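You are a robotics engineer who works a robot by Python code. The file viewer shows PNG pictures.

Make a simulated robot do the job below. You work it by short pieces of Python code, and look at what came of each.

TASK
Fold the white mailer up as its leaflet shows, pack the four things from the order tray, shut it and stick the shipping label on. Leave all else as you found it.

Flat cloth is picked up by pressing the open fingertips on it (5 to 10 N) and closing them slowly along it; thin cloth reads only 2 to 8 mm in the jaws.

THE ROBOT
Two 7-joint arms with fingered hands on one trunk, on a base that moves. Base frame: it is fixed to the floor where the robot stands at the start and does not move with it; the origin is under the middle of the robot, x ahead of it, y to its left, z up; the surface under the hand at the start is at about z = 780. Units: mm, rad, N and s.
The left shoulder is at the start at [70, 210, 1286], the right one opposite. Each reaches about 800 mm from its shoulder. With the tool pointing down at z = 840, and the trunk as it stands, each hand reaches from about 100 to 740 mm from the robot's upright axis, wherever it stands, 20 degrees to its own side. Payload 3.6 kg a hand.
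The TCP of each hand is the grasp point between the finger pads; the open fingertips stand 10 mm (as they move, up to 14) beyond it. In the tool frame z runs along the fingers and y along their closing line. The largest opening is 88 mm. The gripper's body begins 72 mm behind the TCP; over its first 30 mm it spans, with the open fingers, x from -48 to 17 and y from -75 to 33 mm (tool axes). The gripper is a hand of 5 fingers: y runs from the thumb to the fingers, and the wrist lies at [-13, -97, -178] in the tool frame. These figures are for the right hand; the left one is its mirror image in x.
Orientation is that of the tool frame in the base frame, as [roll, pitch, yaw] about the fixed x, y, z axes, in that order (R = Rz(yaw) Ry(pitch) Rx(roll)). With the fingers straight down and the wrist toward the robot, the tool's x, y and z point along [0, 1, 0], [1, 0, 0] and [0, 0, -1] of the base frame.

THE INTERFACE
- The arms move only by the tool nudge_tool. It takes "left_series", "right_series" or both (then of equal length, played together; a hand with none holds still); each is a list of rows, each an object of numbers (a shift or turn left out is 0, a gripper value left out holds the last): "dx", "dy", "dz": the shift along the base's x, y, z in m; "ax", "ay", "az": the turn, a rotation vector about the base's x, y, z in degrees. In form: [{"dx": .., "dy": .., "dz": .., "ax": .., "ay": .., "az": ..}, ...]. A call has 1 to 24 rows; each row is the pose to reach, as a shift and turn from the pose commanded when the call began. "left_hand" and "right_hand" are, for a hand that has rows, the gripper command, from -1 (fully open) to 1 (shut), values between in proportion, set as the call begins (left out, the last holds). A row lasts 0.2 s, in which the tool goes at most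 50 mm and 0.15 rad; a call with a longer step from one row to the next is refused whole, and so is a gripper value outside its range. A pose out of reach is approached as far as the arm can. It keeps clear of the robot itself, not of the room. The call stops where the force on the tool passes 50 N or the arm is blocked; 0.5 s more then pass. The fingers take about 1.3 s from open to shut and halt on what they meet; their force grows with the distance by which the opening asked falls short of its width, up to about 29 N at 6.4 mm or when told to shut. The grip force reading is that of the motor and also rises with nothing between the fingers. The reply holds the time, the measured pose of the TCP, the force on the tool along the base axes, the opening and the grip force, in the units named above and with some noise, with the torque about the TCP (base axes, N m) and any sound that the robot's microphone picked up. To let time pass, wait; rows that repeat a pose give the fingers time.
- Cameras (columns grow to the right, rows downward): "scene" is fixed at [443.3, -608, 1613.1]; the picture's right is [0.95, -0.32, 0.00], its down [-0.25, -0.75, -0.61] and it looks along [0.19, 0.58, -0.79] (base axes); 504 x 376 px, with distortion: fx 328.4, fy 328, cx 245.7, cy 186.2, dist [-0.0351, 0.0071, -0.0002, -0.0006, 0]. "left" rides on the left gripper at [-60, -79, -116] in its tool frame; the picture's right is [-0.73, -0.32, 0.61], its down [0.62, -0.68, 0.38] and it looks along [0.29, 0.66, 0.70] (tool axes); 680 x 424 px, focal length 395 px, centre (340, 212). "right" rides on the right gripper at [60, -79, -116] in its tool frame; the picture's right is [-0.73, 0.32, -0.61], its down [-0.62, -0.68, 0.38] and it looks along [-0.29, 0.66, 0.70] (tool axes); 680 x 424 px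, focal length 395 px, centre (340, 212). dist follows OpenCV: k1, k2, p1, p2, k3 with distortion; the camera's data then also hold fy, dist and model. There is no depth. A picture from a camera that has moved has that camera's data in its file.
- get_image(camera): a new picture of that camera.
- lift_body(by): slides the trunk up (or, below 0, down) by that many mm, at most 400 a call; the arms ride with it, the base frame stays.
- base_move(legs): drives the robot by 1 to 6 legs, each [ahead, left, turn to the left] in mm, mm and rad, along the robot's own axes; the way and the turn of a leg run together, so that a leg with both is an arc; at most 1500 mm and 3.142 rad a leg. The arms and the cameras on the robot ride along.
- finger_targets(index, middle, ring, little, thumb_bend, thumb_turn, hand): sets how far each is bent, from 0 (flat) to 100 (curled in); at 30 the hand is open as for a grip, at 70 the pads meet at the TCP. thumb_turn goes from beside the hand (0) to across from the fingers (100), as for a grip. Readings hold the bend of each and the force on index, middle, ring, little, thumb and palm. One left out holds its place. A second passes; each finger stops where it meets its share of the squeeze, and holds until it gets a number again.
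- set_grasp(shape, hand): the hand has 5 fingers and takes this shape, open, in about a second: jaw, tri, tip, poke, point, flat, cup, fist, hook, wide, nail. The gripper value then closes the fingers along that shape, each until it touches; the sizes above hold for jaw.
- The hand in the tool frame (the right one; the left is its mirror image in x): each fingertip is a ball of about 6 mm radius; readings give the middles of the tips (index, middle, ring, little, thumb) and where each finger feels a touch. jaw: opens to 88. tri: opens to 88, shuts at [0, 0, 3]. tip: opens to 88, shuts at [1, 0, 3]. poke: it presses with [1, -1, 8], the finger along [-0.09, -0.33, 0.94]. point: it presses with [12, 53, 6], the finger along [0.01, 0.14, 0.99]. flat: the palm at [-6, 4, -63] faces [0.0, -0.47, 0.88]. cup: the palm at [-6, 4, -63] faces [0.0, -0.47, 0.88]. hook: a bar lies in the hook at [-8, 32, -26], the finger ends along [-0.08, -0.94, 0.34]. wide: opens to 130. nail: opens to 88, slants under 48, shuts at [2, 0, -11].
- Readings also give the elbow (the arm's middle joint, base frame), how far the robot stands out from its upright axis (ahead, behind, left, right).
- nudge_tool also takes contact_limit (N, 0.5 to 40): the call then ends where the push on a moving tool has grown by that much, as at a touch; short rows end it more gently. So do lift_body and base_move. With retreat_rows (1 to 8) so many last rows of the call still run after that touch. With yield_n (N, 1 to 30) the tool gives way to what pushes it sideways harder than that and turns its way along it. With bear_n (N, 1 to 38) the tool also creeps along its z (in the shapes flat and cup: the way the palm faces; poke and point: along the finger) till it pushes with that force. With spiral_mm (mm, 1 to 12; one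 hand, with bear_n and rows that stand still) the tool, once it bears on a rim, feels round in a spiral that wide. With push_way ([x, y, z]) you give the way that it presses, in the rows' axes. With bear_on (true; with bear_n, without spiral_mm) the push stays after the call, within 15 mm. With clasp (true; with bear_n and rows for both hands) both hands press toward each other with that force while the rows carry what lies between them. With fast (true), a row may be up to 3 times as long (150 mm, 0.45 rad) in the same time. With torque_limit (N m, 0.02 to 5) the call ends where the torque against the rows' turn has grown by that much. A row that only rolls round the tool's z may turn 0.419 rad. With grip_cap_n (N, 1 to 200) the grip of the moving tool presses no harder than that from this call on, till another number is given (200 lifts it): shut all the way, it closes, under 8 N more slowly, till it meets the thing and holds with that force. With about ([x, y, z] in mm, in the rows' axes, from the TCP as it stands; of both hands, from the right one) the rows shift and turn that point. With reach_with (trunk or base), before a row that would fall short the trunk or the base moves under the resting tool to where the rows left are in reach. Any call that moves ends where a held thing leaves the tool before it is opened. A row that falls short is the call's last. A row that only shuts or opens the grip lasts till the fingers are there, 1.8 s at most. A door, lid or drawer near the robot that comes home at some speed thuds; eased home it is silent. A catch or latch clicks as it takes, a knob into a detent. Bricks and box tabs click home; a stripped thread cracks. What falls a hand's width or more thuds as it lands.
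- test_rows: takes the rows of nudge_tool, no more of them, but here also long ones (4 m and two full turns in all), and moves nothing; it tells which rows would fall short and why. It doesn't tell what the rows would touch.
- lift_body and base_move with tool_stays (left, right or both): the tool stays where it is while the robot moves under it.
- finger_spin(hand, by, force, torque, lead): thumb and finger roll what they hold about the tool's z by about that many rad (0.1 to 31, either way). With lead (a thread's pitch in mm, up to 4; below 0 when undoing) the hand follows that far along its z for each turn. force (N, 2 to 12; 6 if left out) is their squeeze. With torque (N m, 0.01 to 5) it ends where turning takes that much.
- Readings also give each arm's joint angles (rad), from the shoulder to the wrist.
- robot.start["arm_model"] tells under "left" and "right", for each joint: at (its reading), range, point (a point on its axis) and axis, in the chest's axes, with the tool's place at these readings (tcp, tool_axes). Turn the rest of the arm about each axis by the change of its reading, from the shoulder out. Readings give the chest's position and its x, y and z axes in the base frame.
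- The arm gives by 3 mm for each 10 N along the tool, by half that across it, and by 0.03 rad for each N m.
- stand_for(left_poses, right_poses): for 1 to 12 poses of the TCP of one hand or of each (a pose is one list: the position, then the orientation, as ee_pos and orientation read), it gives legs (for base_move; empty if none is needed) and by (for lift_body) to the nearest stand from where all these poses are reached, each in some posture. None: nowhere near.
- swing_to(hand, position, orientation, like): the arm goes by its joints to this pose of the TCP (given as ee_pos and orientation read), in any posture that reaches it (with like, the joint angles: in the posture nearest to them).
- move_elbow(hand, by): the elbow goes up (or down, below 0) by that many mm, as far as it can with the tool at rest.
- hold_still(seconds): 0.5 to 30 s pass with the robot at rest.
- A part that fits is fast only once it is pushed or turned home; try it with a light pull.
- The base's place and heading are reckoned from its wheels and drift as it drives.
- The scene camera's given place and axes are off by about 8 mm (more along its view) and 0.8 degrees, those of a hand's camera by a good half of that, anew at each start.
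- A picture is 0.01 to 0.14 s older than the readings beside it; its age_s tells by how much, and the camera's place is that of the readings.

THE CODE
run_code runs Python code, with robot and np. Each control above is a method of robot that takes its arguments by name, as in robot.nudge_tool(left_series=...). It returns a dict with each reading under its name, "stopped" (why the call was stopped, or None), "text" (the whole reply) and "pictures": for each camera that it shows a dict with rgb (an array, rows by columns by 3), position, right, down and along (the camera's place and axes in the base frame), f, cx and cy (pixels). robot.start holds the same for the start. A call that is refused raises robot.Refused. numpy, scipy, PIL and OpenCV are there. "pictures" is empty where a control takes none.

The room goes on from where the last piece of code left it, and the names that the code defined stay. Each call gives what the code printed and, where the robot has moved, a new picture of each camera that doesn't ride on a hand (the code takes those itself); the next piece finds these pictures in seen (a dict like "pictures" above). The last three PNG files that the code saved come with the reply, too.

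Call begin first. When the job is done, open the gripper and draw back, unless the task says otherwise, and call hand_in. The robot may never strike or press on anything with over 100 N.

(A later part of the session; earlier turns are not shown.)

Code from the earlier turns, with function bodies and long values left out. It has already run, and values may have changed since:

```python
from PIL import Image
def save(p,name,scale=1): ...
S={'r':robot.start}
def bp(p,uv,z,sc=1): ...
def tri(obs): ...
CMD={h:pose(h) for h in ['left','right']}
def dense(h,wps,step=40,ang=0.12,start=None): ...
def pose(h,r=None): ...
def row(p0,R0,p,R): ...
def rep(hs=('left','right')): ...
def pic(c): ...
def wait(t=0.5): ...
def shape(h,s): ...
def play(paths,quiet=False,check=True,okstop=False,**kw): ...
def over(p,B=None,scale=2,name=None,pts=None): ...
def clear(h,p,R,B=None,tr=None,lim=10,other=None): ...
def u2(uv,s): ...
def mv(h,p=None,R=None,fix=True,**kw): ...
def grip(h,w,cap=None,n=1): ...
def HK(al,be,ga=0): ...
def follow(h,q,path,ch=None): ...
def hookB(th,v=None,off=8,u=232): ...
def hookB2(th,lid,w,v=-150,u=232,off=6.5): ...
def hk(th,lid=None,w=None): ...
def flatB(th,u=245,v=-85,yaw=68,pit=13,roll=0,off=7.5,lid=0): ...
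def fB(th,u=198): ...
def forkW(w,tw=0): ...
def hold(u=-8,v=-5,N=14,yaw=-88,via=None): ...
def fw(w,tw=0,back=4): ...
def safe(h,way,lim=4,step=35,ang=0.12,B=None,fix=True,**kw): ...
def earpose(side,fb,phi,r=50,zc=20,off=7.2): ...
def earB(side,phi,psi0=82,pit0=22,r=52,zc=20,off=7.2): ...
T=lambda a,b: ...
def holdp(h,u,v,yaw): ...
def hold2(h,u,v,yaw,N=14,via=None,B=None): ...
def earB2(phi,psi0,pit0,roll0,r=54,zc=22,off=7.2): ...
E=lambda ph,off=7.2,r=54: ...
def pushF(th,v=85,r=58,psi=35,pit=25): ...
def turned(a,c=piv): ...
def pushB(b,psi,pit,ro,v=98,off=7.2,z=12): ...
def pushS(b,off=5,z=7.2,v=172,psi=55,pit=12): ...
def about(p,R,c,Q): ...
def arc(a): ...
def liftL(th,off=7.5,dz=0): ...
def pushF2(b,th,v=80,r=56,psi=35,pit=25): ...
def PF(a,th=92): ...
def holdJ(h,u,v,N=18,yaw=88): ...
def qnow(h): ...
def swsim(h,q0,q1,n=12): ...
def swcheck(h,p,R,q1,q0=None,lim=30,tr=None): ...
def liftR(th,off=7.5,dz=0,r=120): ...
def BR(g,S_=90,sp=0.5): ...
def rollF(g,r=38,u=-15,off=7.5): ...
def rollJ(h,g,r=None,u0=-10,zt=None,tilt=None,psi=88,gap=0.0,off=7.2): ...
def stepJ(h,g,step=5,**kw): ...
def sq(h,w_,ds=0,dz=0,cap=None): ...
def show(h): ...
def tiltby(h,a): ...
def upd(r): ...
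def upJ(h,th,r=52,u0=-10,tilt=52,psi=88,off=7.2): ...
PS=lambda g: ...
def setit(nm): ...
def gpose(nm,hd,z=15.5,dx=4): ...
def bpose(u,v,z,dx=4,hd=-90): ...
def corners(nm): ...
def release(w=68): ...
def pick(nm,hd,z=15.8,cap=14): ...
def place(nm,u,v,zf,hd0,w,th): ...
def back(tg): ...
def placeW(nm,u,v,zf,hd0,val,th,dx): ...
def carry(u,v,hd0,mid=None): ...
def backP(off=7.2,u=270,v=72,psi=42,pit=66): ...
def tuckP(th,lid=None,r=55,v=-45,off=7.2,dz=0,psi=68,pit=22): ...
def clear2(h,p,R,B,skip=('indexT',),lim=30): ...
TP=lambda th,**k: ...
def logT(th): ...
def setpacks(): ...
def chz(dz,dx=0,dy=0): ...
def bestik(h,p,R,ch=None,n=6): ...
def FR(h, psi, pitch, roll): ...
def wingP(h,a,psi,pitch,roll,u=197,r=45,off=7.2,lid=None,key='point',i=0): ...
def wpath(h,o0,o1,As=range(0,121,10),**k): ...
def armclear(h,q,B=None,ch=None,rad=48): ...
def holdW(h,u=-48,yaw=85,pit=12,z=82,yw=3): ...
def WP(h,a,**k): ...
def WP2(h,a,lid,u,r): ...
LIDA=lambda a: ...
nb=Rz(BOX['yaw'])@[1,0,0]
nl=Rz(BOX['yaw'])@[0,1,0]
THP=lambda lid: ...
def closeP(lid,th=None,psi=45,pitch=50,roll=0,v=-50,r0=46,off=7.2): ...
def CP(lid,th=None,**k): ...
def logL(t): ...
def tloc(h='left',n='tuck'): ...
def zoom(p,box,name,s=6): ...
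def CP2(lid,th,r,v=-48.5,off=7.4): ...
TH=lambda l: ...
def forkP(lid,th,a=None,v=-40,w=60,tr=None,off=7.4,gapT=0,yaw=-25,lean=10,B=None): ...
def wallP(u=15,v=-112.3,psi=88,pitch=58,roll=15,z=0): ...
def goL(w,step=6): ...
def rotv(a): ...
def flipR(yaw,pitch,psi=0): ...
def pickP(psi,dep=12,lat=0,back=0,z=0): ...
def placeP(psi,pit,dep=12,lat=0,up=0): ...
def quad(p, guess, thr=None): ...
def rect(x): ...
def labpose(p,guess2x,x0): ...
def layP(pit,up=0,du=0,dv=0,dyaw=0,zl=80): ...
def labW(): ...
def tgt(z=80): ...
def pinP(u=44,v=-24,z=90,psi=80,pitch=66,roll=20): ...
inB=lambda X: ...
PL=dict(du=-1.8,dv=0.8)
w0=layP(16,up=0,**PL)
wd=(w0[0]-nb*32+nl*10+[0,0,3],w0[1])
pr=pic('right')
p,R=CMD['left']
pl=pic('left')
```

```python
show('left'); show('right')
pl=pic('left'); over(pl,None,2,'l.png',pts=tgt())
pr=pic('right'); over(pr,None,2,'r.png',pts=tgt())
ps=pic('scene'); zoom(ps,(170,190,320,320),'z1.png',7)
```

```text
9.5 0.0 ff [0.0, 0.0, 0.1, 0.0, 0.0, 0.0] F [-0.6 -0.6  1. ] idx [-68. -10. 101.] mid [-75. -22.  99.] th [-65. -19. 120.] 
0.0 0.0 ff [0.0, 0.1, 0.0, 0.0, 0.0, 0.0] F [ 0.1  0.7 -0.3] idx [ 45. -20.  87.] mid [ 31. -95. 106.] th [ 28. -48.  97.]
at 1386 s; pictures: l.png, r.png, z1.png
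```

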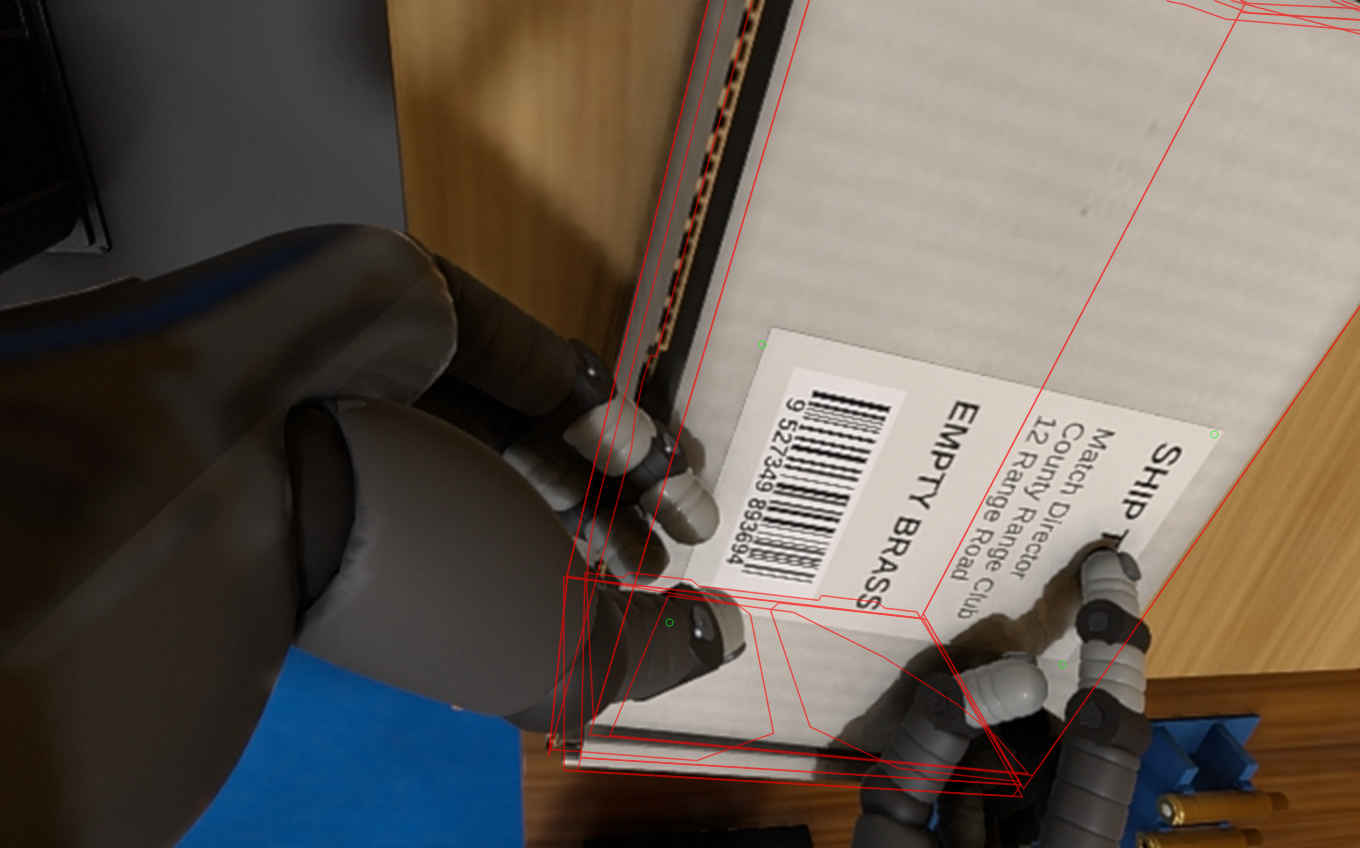

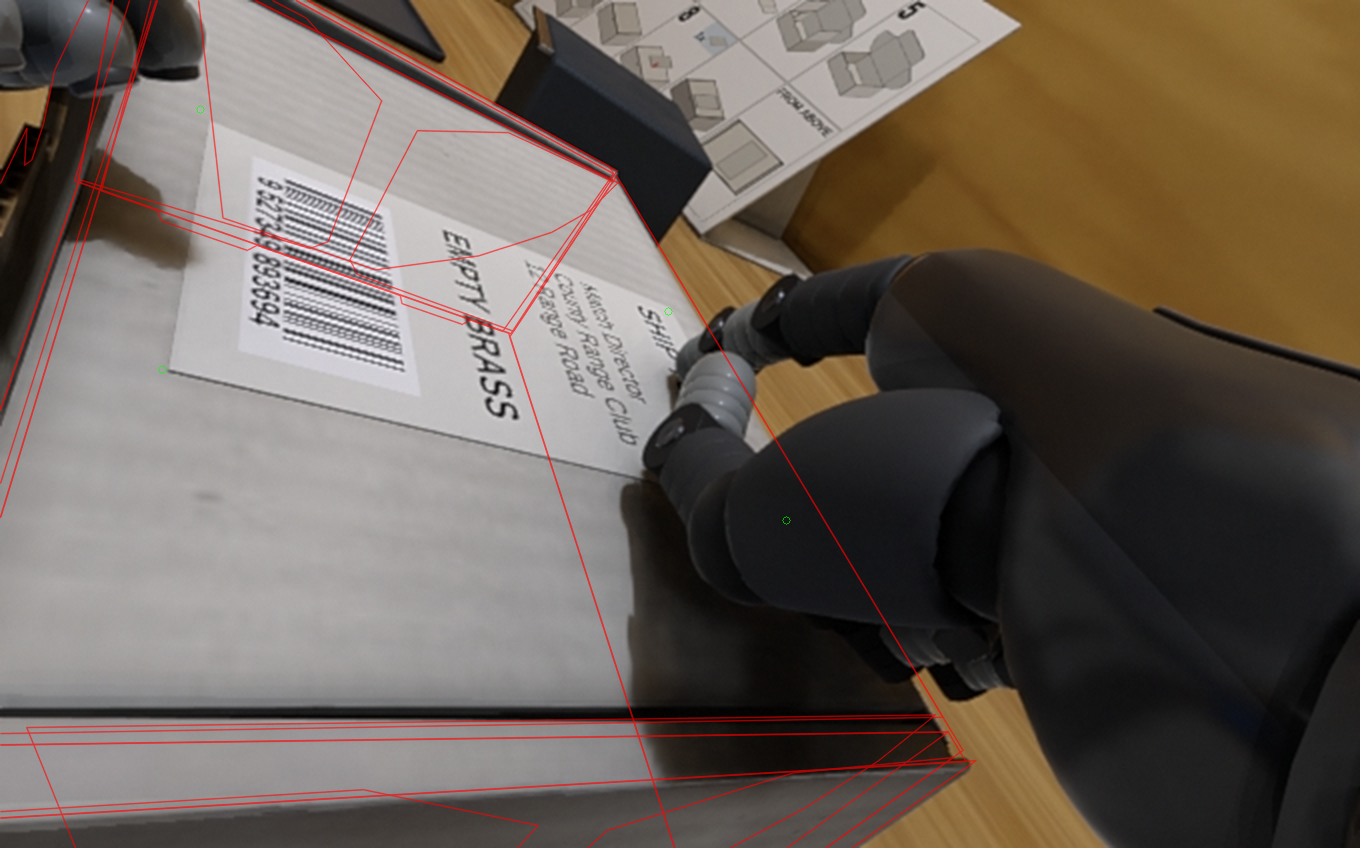

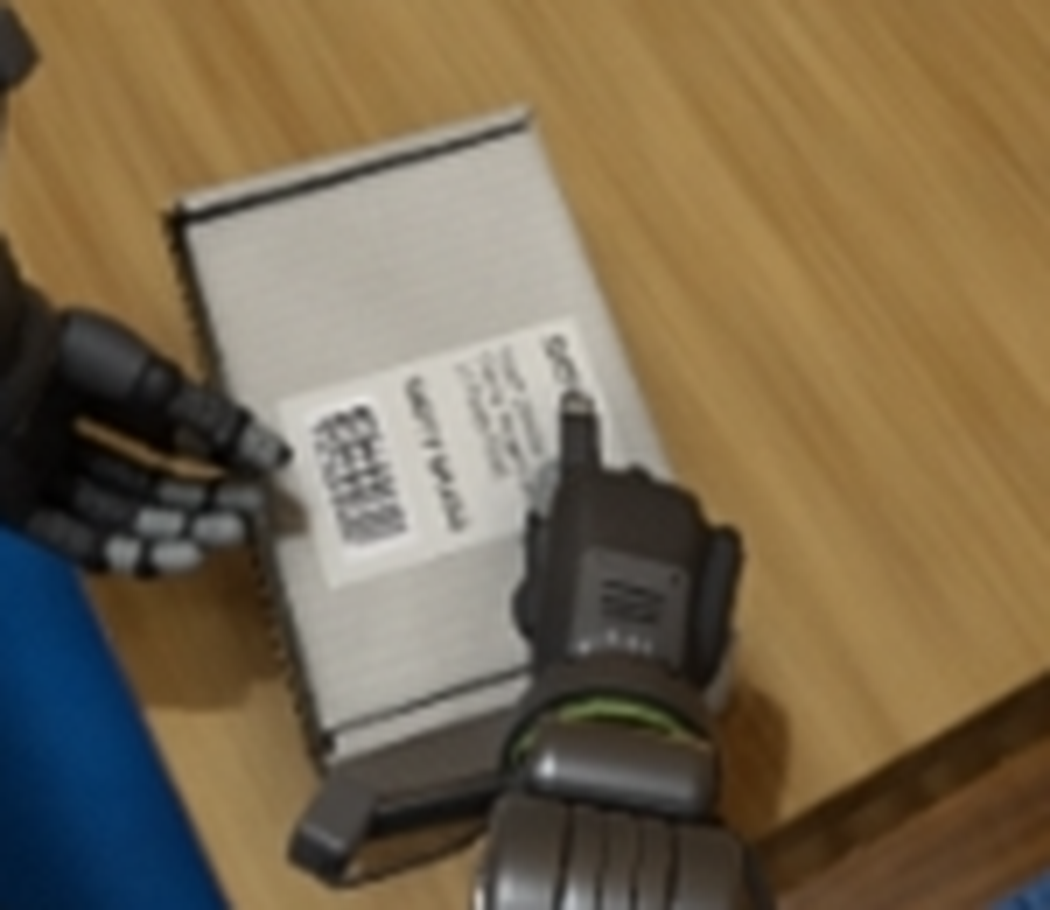

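```python
for nm,a,b_ in [('near-left',(771,326),(211,122))]:
    t=tri([(pl,u2(a,2)),(pr,u2(b_,2))]); print(nm,inB(t[0]),t[1])
print('far-left',inB(bp(pl,(1223,430),79.8,2)),'near-right',inB(bp(pr,(169,371),78,2)))
p,R=pose('left'); safe('left',[(p+nl*25+[0,0,35],R),(p+nl*130+nb*40+[0,0,90],flipR(-15,25,40))],lim=2,fix=False); print(qnow('left').round(1))
def prP(u,v,z): return pinP(u=u,v=v,z=z,psi=75,pitch=80,roll=12)
print(clear('right',*prP(0,-18,84),lim=15),clear('right',*prP(-45,10,84),lim=15))
p,R=pose('right'); mv('right',p+[0,0,15],R,fix=False)
safe('right',[prP(0,-18,100),prP(0,-18,90)],lim=2)
def dab(u,v,N=10,t=1.5,z0=88):
    mv('right',*prP(u,v,z0+8),fix=False); CMD['right']=pose('right')
    for z in np.arange(z0,66,-2.0):
        play({'right':[prP(u,v,z)]*2},check=False,okstop=True)
        if sum(S['r']['right_finger forces'][:5])>N: break
    wait(t); show('right')
    play({'right':dense('right',[prP(u,v,z0+8)],8)},check=False,okstop=True)
dab(0,-18)
pr=pic('right'); over(pr,None,2,'r.png',pts=tgt())
pl=pic('left'); over(pl,None,2,'l.png',pts=tgt())
```

```text
near-left [-54.6  21.2  76.9] [0.4, 0.4]
far-left [59.8 19.3 79.8] near-right [-55.5 -55.5  78. ]
left: pos [124.5 281.2 201.6] err [ 0.6 -1.1 -0.5] 0.4deg F [-0.3 -0.1 -0.4] w 9.5 ff [0.0, 0.0, 0.1, 0.0, 0.1, 0.1] elb [-135.  612.  406.]
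[ 0.9  1.2 -1.3  2.1 -1.6  0.8 -0.1]
{'lid': ('indexT', -0.8)} {'lid': ('indexT', 0.4)}
right: pos [149.4  92.8  83. ] err [ 0.6 -0.1  1. ] 0.1deg F [-0.4  0.7  0. ] w 0.0 ff [0.0, 0.0, 0.0, 0.0, 0.1, 0.1] elb [-114. -269.  265.]
right: pos [106.1  98.2  80.1] err [0. 0. 0.] 0.0deg F [0.2 0.1 0. ] w 0.0 ff [0.0, 0.0, 0.0, 0.0, 0.0, 0.0] elb [-115. -259.  256.]
right: pos [104.5  95.3  87.9] err [-1.2 -2.2  0.9] 0.2deg F [-0.1  0.5  0.3] w 0.0 ff [0.0, 0.0, 0.1, 0.0, 0.1, 0.1] elb [-116. -263.  256.]
0.0 0.0 ff [11.3, 0.0, 0.0, 0.1, 0.0, 0.1] F [-0.2 -1.8 11. ] idx [ -1. -17.  81.] mid [-11. -86. 115.] th [-18. -43.  98.]
at 1400 s; pictures: scene, r.png, l.png
```

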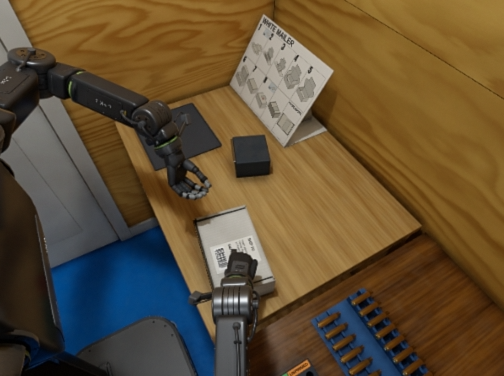

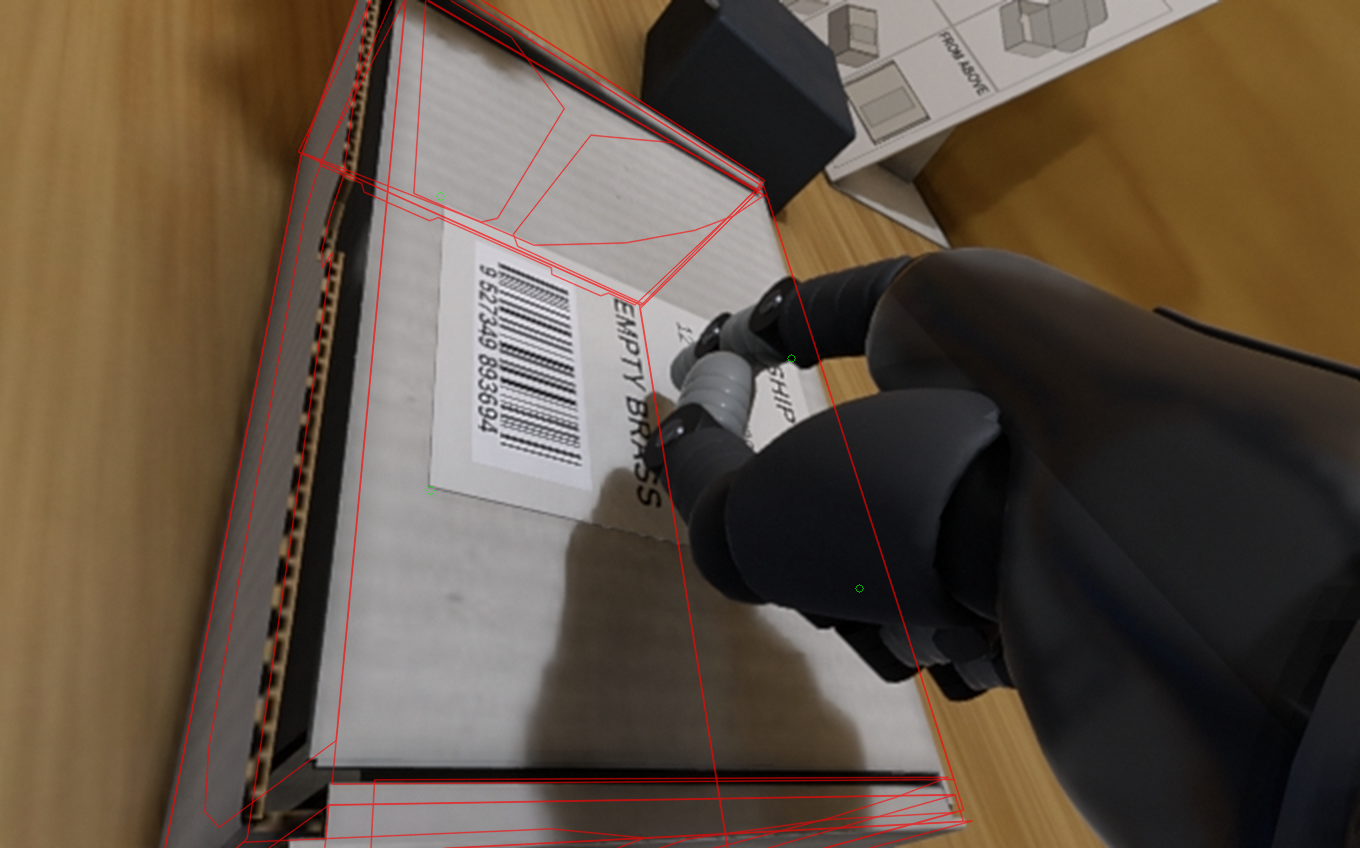

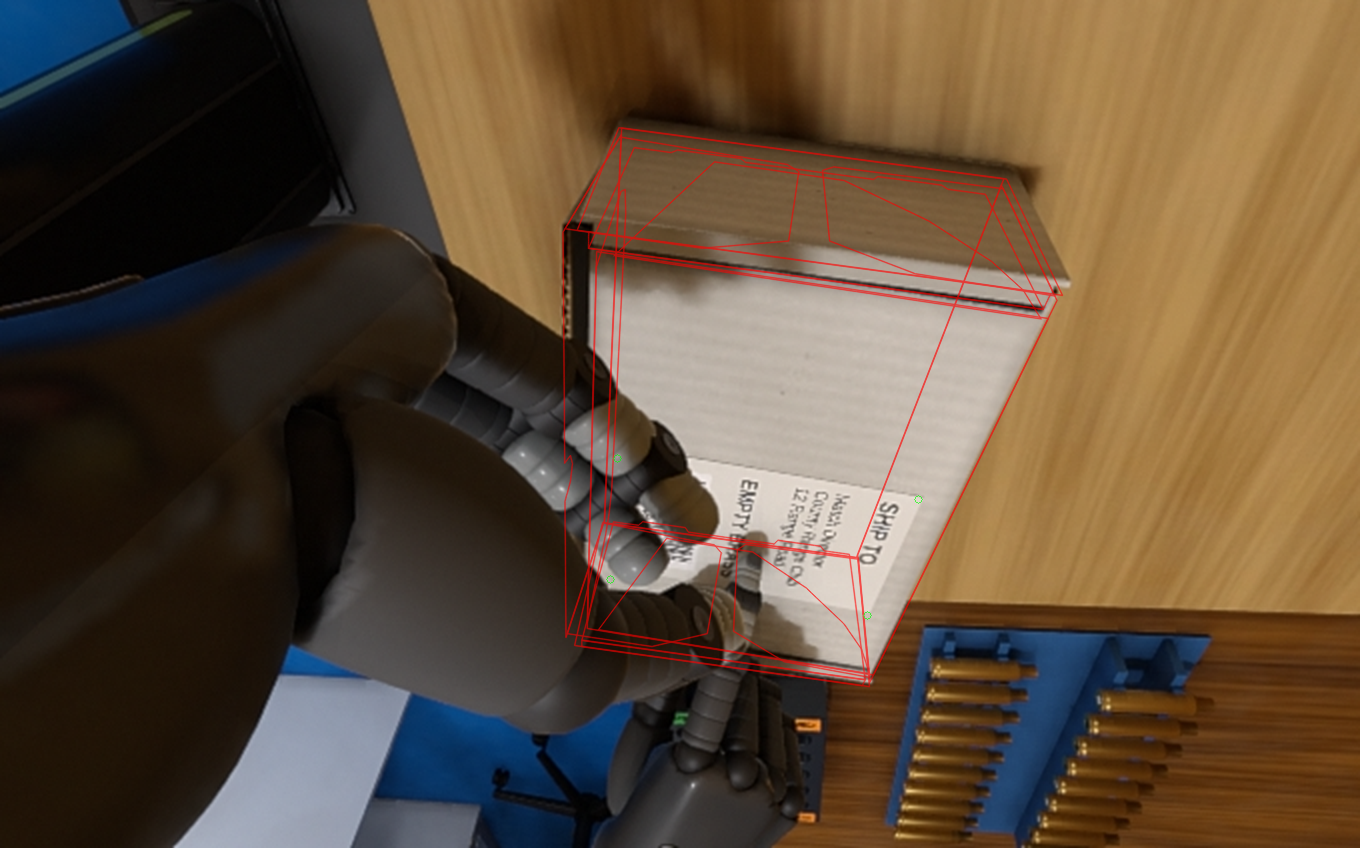

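```python
for u,v in [(25,-18),(47,-18),(47,9),(2,9),(-43,9),(-43,-18),(-22,-18),(-43,-45),(2,-45),(47,-45)]:
    dab(u,v,N=9.5,t=1.0,z0=86)
pr=pic('right'); over(pr,None,2,'r.png',pts=tgt())
pl=pic('left'); save(pl,'l.png',2)
```

```text
right: pos [128.5  92.2  84.5] err [-1.8 -0.6 -0.5] 0.2deg F [-0.5 -0.  -0.5] w 80.5 ff [0.0, 0.1, 0.0, 0.0, 0.0, 0.1] elb [-100. -258.  263.]
80.7 0.1 ff [9.1, 0.1, 0.1, 0.0, 0.0, 0.0] F [ 0.2 -0.9  9.6] idx [ 26. -19.  82.] mid [ 16. -87. 116.] th [  9. -44.  99.] 
right: pos [151.3  89.9  85.7] err [-0.6  1.2  0.7] 0.4deg F [-0.1  0.2 -0.3] w 80.7 ff [0.1, 0.1, 0.0, 0.0, 0.0, 0.1] elb [ -90. -255.  269.]
0.0 0.1 ff [10.6, 0.0, 0.1, 0.0, 0.0, 0.1] F [-1.8 -0.  10.5] idx [ 48. -17.  82.] mid [ 35. -88. 117.] th [ 29. -45.  99.] 
right: pos [152.7 115.1  84.8] err [-4.2 -0.1 -0.2] 0.4deg F [ 0.4 -0.2 -0.9] w 80.6 ff [0.0, 0.0, 0.0, 0.0, 0.1, 0.0] elb [ -79. -234.  259.]
0.1 0.1 ff [11.0, 0.1, 0.1, 0.0, 0.1, 0.1] F [-3.  -3.4 11.2] idx [50. 11. 82.] mid [ 38. -59. 116.] th [ 32. -16.  99.] 
right: pos [113.7 124.5  85.5] err [1.  0.9 0.5] 0.4deg F [ 0.2 -0.7 -0.2] w 80.6 ff [0.1, 0.1, 0.0, 0.0, 0.0, 0.1] elb [-105. -239.  251.]
0.0 0.0 ff [11.3, 0.0, 0.0, 0.1, 0.1, 0.1] F [-0.2 -0.1 11.9] idx [ 2.  9. 81.] mid [-10. -62. 115.] th [-16. -19.  98.] 
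right: pos [ 69.  134.3  84.5] err [ 0.4  2.2 -0.5] 0.4deg F [-1.1 -0.5 -0.1] w 80.6 ff [0.0, 0.0, 0.1, 0.0, 0.0, 0.0] elb [-123. -242.  239.]
0.0 0.1 ff [13.1, 0.0, 0.0, 0.0, 0.0, 0.0] F [-0.9 -2.3 13.5] idx [-44.   9.  79.] mid [-54. -61. 112.] th [-61. -18.  96.] 
right: pos [ 64.  103.9  85.5] err [ 0.5 -1.7  0.5] 0.5deg F [0.3 0.1 0.4] w 0.0 ff [0.0, 0.1, 0.0, 0.0, 0.0, 0.0] elb [-137. -265.  249.]
0.1 0.1 ff [13.8, 0.0, 0.0, 0.0, 0.0, 0.0] F [-1.3 -2.5 13.3] idx [-43. -18.  79.] mid [-55. -89. 113.] th [-61. -46.  96.] 
right: pos [ 84.1 103.3  84.4] err [ 0.   1.7 -0.6] 0.7deg F [0.2 0.1 0.4] w 0.0 ff [0.0, 0.1, 0.0, 0.0, 0.0, 0.0] elb [-126. -265.  255.]
80.7 0.0 ff [10.6, 0.1, 0.1, 0.0, 0.0, 0.0] F [-0.4 -0.9 10.3] idx [-23. -17.  78.] mid [-35. -87. 113.] th [-41. -44.  96.] 
right: pos [58.9 81.5 83.7] err [ 0.5  2.5 -1.3] 0.3deg F [ 0.4  0.  -0.4] w 80.7 ff [0.1, 0.0, 0.1, 0.0, 0.0, 0.0] elb [-143. -284.  262.]
0.0 0.0 ff [11.4, 0.1, 0.0, 0.0, 0.1, 0.0] F [-0.2 -0.8 10.9] idx [-42. -47.  78.] mid [ -53. -117.  112.] th [-59. -74.  95.] 
right: pos [101.5  69.4  82.7] err [-1.1 -1.2 -2.3] 0.5deg F [ 0.4  1.1 -0.2] w 0.0 ff [0.0, 0.0, 0.0, 0.0, 0.1, 0.0] elb [-121. -283.  274.]
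0.0 0.2 ff [12.9, 0.0, 0.1, 0.0, 0.0, 0.0] F [-1.2 -2.9 12.6] idx [  4. -44.  80.] mid [  -7. -114.  114.] th [-13. -71.  97.] 
right: pos [145.7  63.3  86.5] err [-1.1  1.2  1.5] 0.4deg F [0.8 0.7 0.8] w 0.0 ff [0.0, 0.0, 0.0, 0.0, 0.0, 0.0] elb [ -97. -278.  284.]
80.5 0.1 ff [9.4, 0.1, 0.0, 0.1, 0.1, 0.0] F [-1.6  0.3  9.9] idx [ 48. -44.  83.] mid [  36. -114.  116.] th [ 30. -71.  99.]
at 1478 s; pictures: scene, r.png, l.png
```

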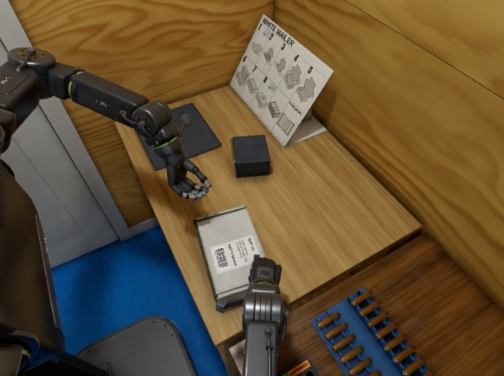

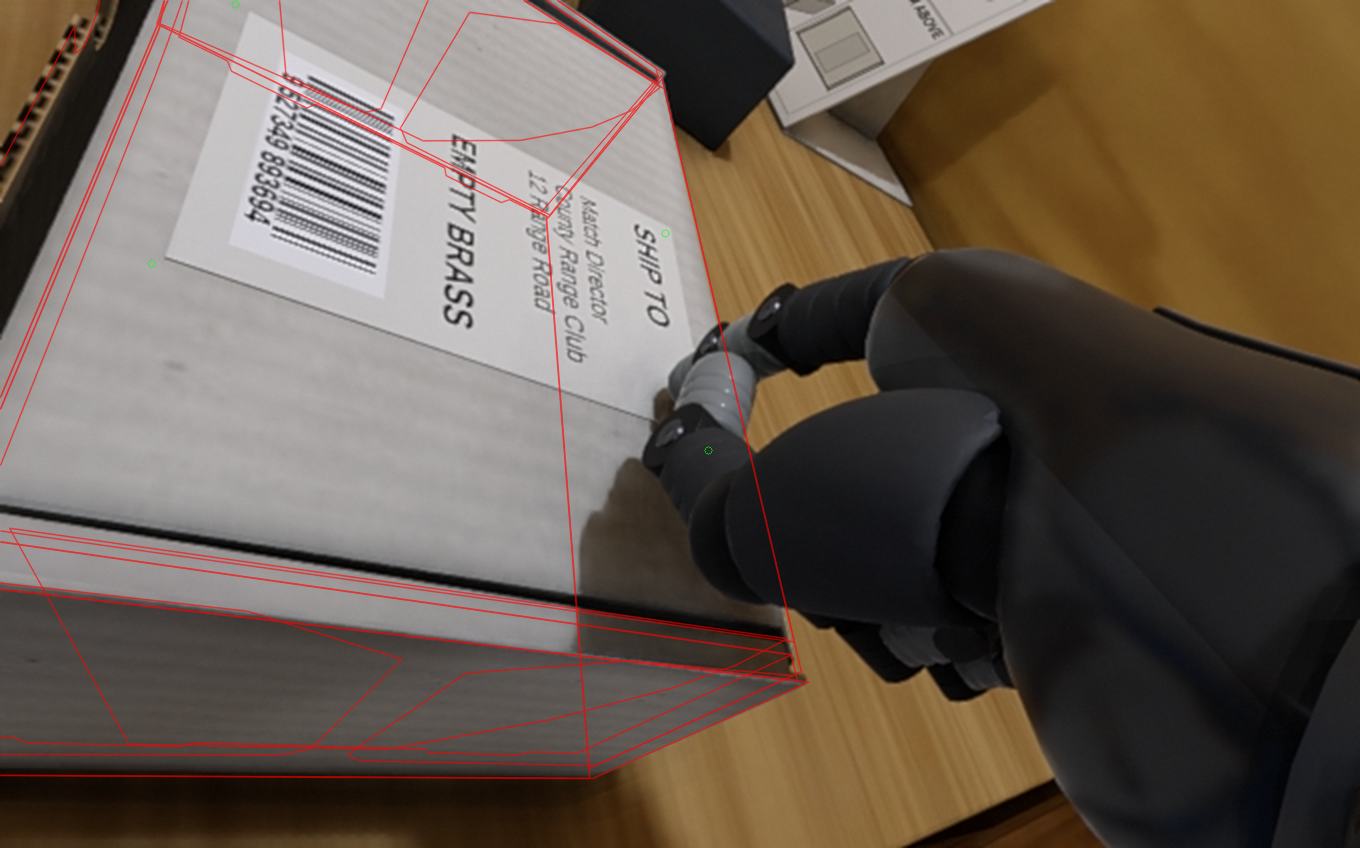

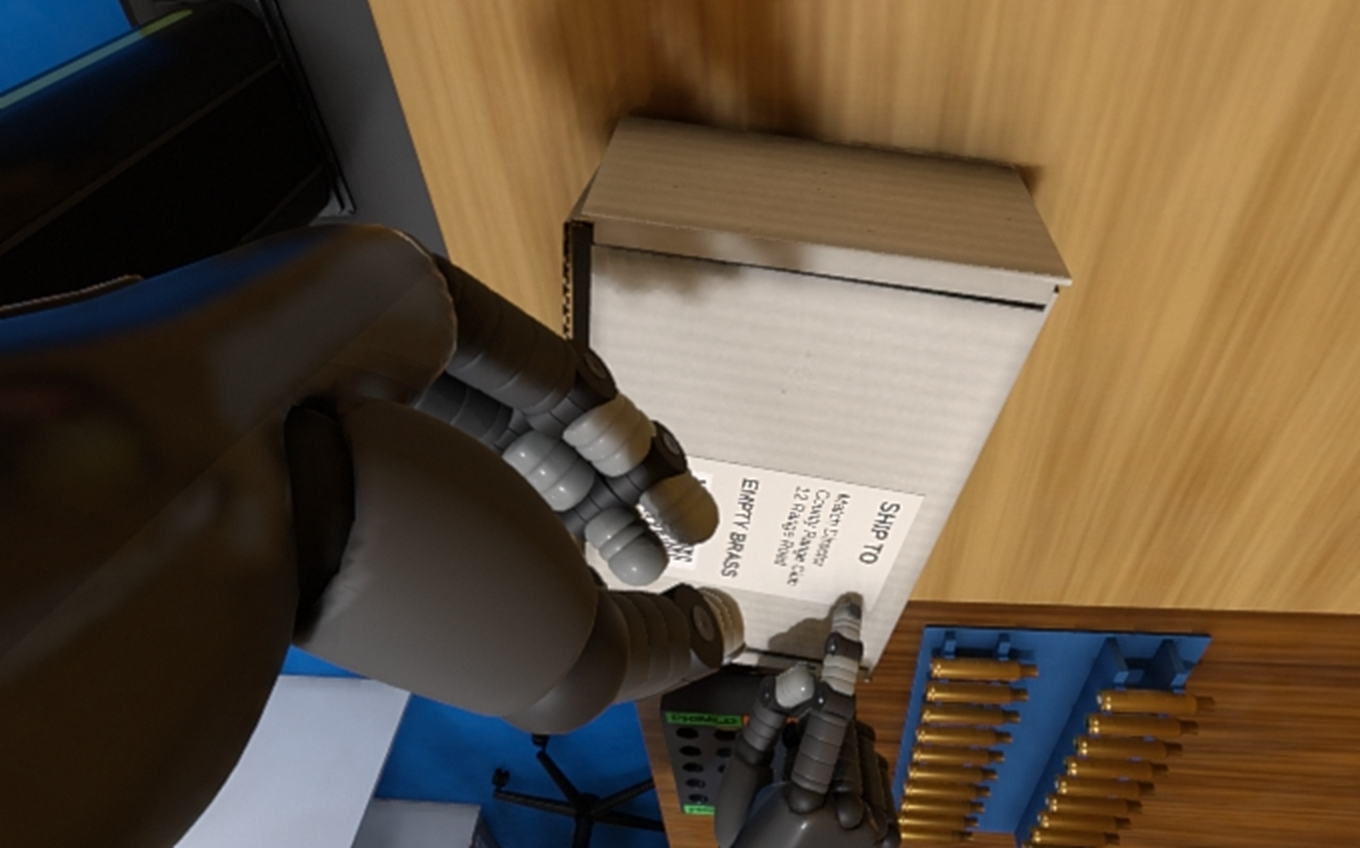

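```python
before=pic('left')
mv('right',*prP(25,0,95),fix=False); CMD['right']=pose('right')
for z in np.arange(87,76,-1.0):
    play({'right':[prP(25,0,z)]*2},check=False,okstop=True)
    if S['r']['right_finger forces'][0]>2.6: break
for v in (-6,-14,-24,-36):
    play({'right':dense('right',[prP(25,v,z)],3)},check=False,okstop=True); show('right')
play({'right':dense('right',[prP(25,-36,100),prP(47,-100,130)],15)},check=False,okstop=True)
after=pic('left')
a=Image.fromarray(before['rgb']).crop((320,200,500,350)).resize((720,600),Image.LANCZOS); b=Image.fromarray(after['rgb']).crop((320,200,500,350)).resize((720,600),Image.LANCZOS)
im=Image.new('RGB',(1440,600)); im.paste(a,(0,0)); im.paste(b,(720,0)); im.save('z1.png')
pr=pic('right'); over(pr,None,2,'r.png',pts=tgt())
```

```text
right: pos [130.3 111.   87.1] err [-3.4  0.5  1.1] 0.3deg F [ 0.   0.1 -0.1] w 80.5 ff [0.1, 0.0, 0.1, 0.0, 0.1, 0.0] elb [ -92. -246.  260.]
0.1 0.0 ff [4.0, 0.1, 0.0, 0.1, 0.0, 0.0] F [-1.   1.1  3.3] idx [29. -3. 82.] mid [ 17. -73. 118.] th [ 11. -30. 100.] 
80.7 0.1 ff [4.2, 0.0, 0.0, 0.1, 0.1, 0.0] F [0.3 2.1 3.5] idx [ 28. -14.  81.] mid [ 17. -82. 117.] th [ 11. -39. 100.] 
0.0 0.0 ff [5.0, 0.0, 0.0, 0.0, 0.0, 0.1] F [-1.4  2.4  5.9] idx [ 29. -21.  83.] mid [ 17. -92. 118.] th [ 11. -49. 100.] 
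80.8 0.1 ff [5.1, 0.0, 0.1, 0.1, 0.1, 0.0] F [-0.3  2.9  5.1] idx [ 27. -33.  80.] mid [  16. -102.  117.] th [ 10. -59.  99.]
at 1489 s; pictures: scene, z1.png, r.png
```

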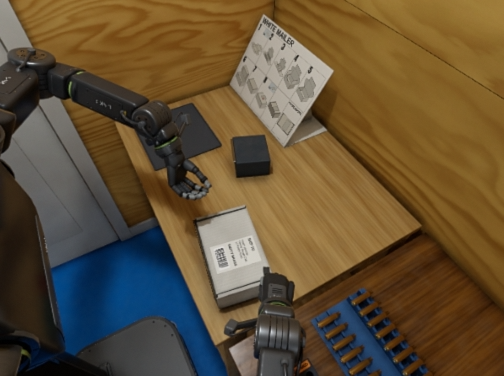

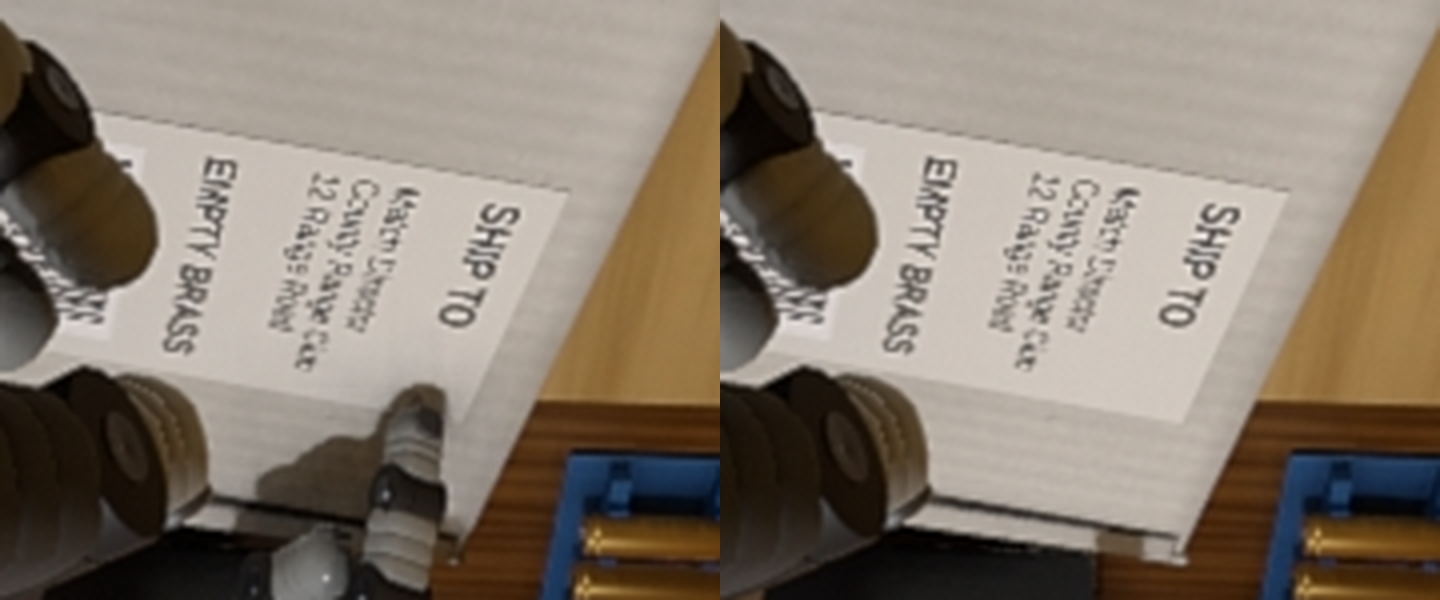

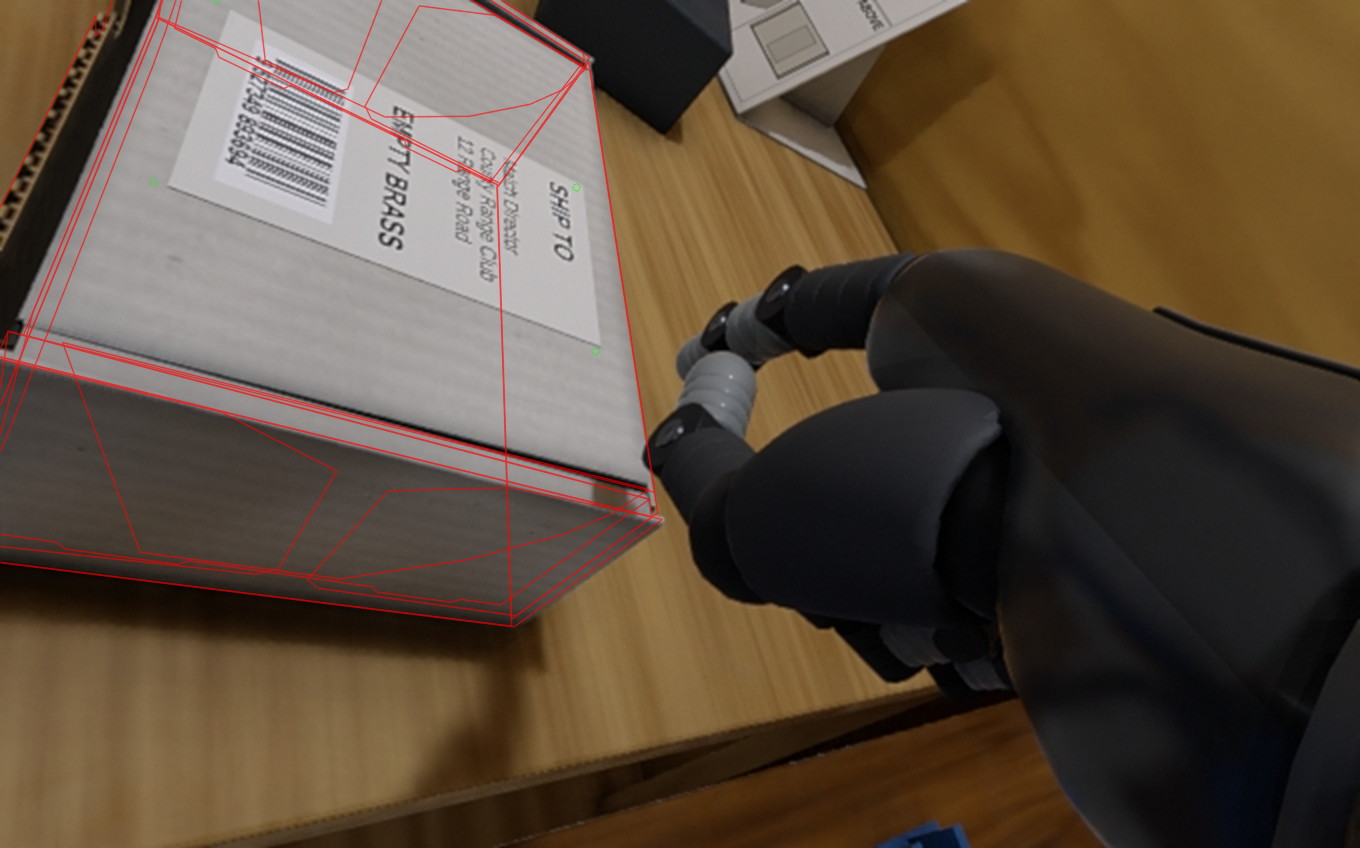

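```python
p,R=pose('right')
safe('right',[(p+[0,-20,70],R),(np.array([110,-90,250.]),FR('right',75,55,15))],lim=10,fix=False)
shape('right','jaw')
p,R=pose('left')
safe('left',[(p+[20,90,70],R)],lim=10,fix=False)
upd(robot.nudge_tool(left_series=[{}]*3,right_series=[{}]*3,left_hand=-1,right_hand=-1,grip_cap_n=200))
wait(30); rep()
pr=pic('right'); save(pr,'r.png',2)
pl=pic('left'); save(pl,'l.png',2)
ps=pic('scene')
a=Image.fromarray(robot.start['pictures']['scene']['rgb']).resize((756,564),Image.LANCZOS); b=Image.fromarray(ps['rgb']).resize((756,564),Image.LANCZOS)
im=Image.new('RGB',(1512,564)); im.paste(a,(0,0)); im.paste(b,(756,0)); im.save('s.png')
```

```text
right: pos [108.6 -93.  250.3] err [-1.4 -3.   0.3] 0.3deg F [0.5 0.5 0.1] w 80.8 ff [0.0, 0.0, 0.0, 0.0, 0.1, 0.1] elb [-221. -392.  436.]
left: pos [146.9 368.9 271.7] err [ 1.6 -1.6 -0.4] 0.1deg F [ 0.8 -0.   0.1] w 9.5 ff [0.1, 0.1, 0.2, 0.0, 0.0, 0.0] elb [-174.  630.  448.]
left: pos [146.5 368.5 271.8] err [ 1.2 -2.1 -0.3] 0.2deg F [-0.1 -0.1  0.7] w 81.8 ff [0.1, 0.0, 0.0, 0.0, 0.0, 0.0] elb [-173.  629.  450.]
right: pos [108.3 -92.9 250. ] err [-1.7 -2.9  0. ] 0.3deg F [0.6 0.3 0.3] w 80.3 ff [0.0, 0.0, 0.0, 0.0, 0.0, 0.0] elb [-221. -392.  436.]
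at 1531 s; pictures: scene, r.png, l.png, s.png
```

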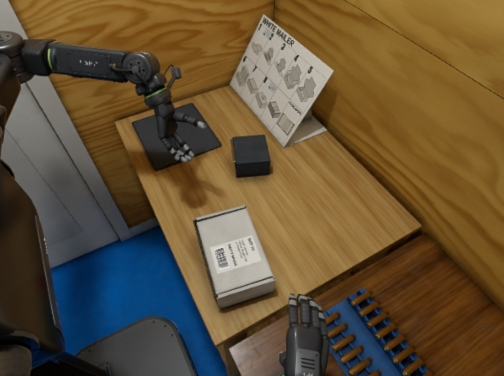

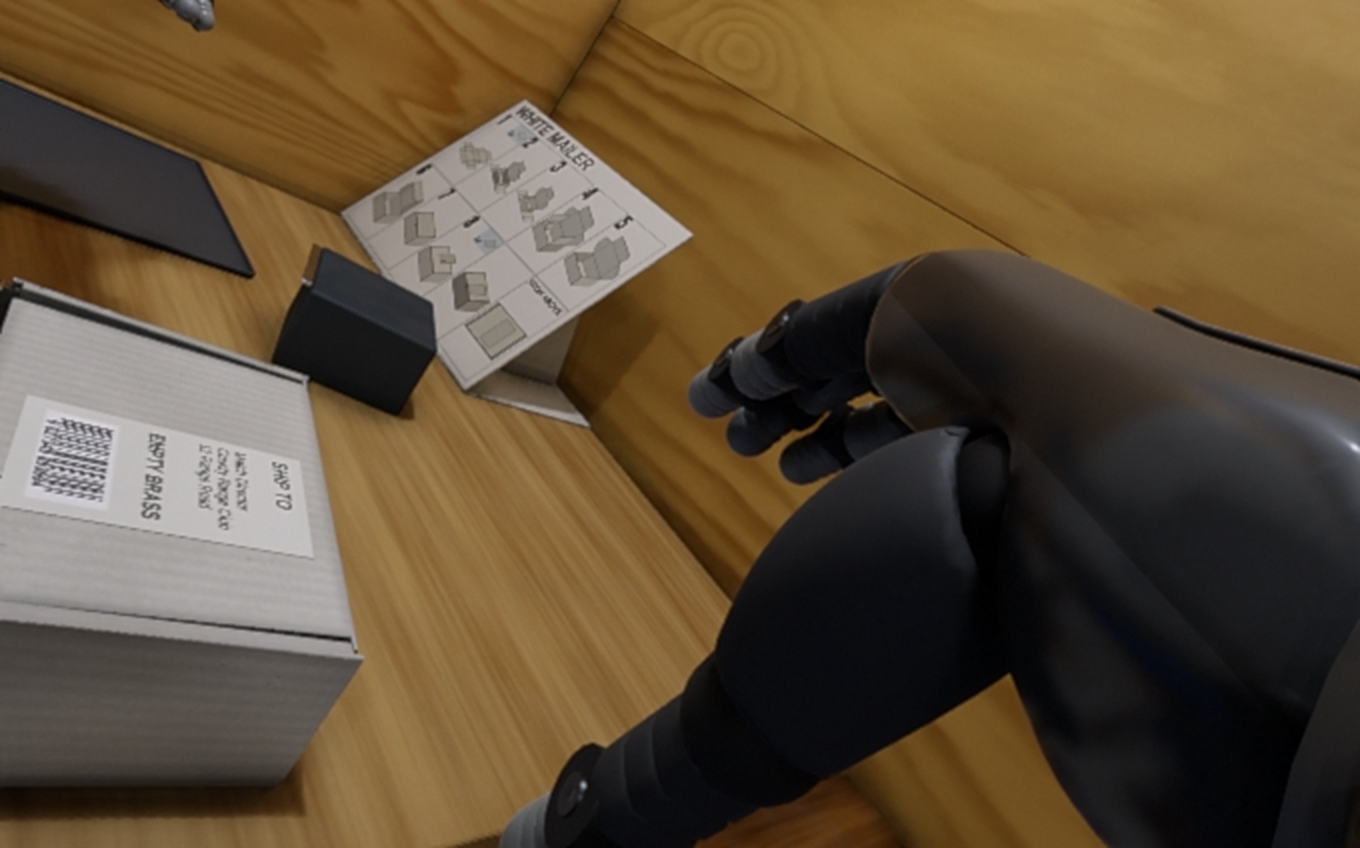

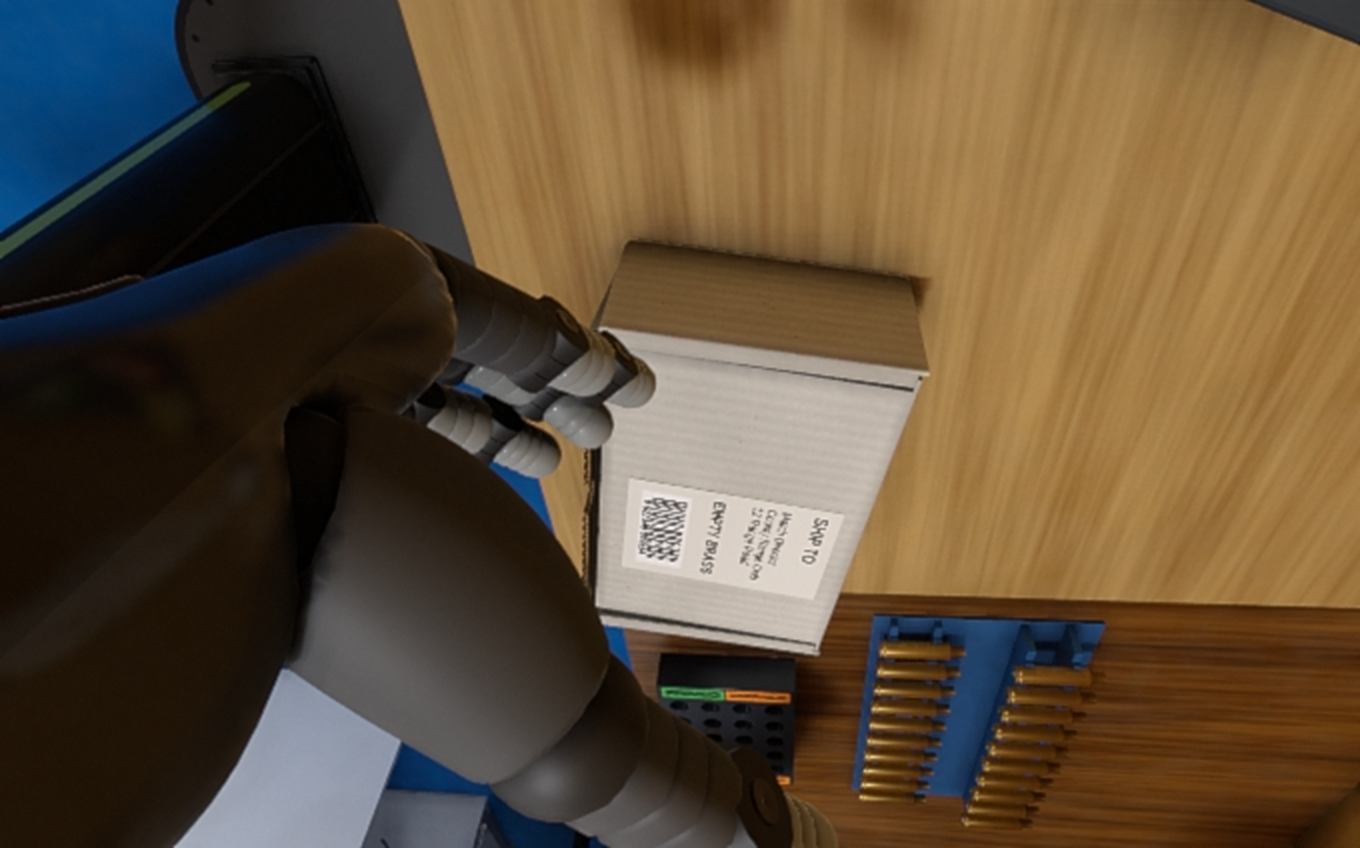

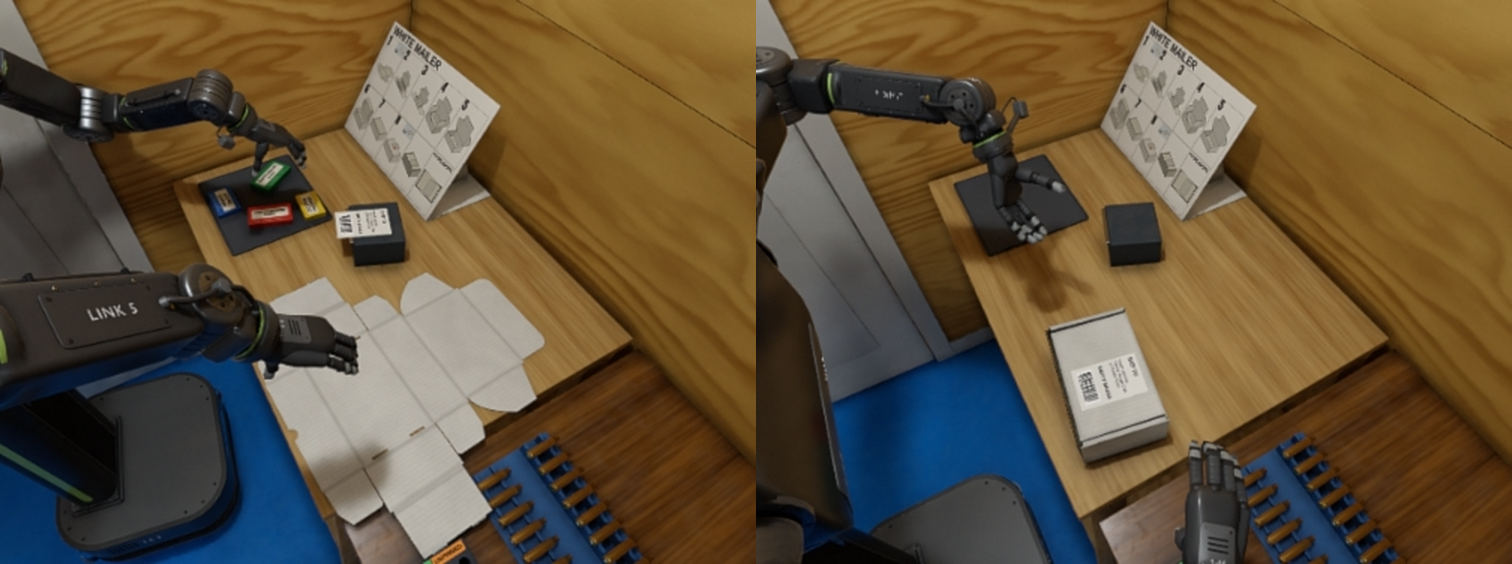

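Request:
hand_in()

```text
Handed in.
```

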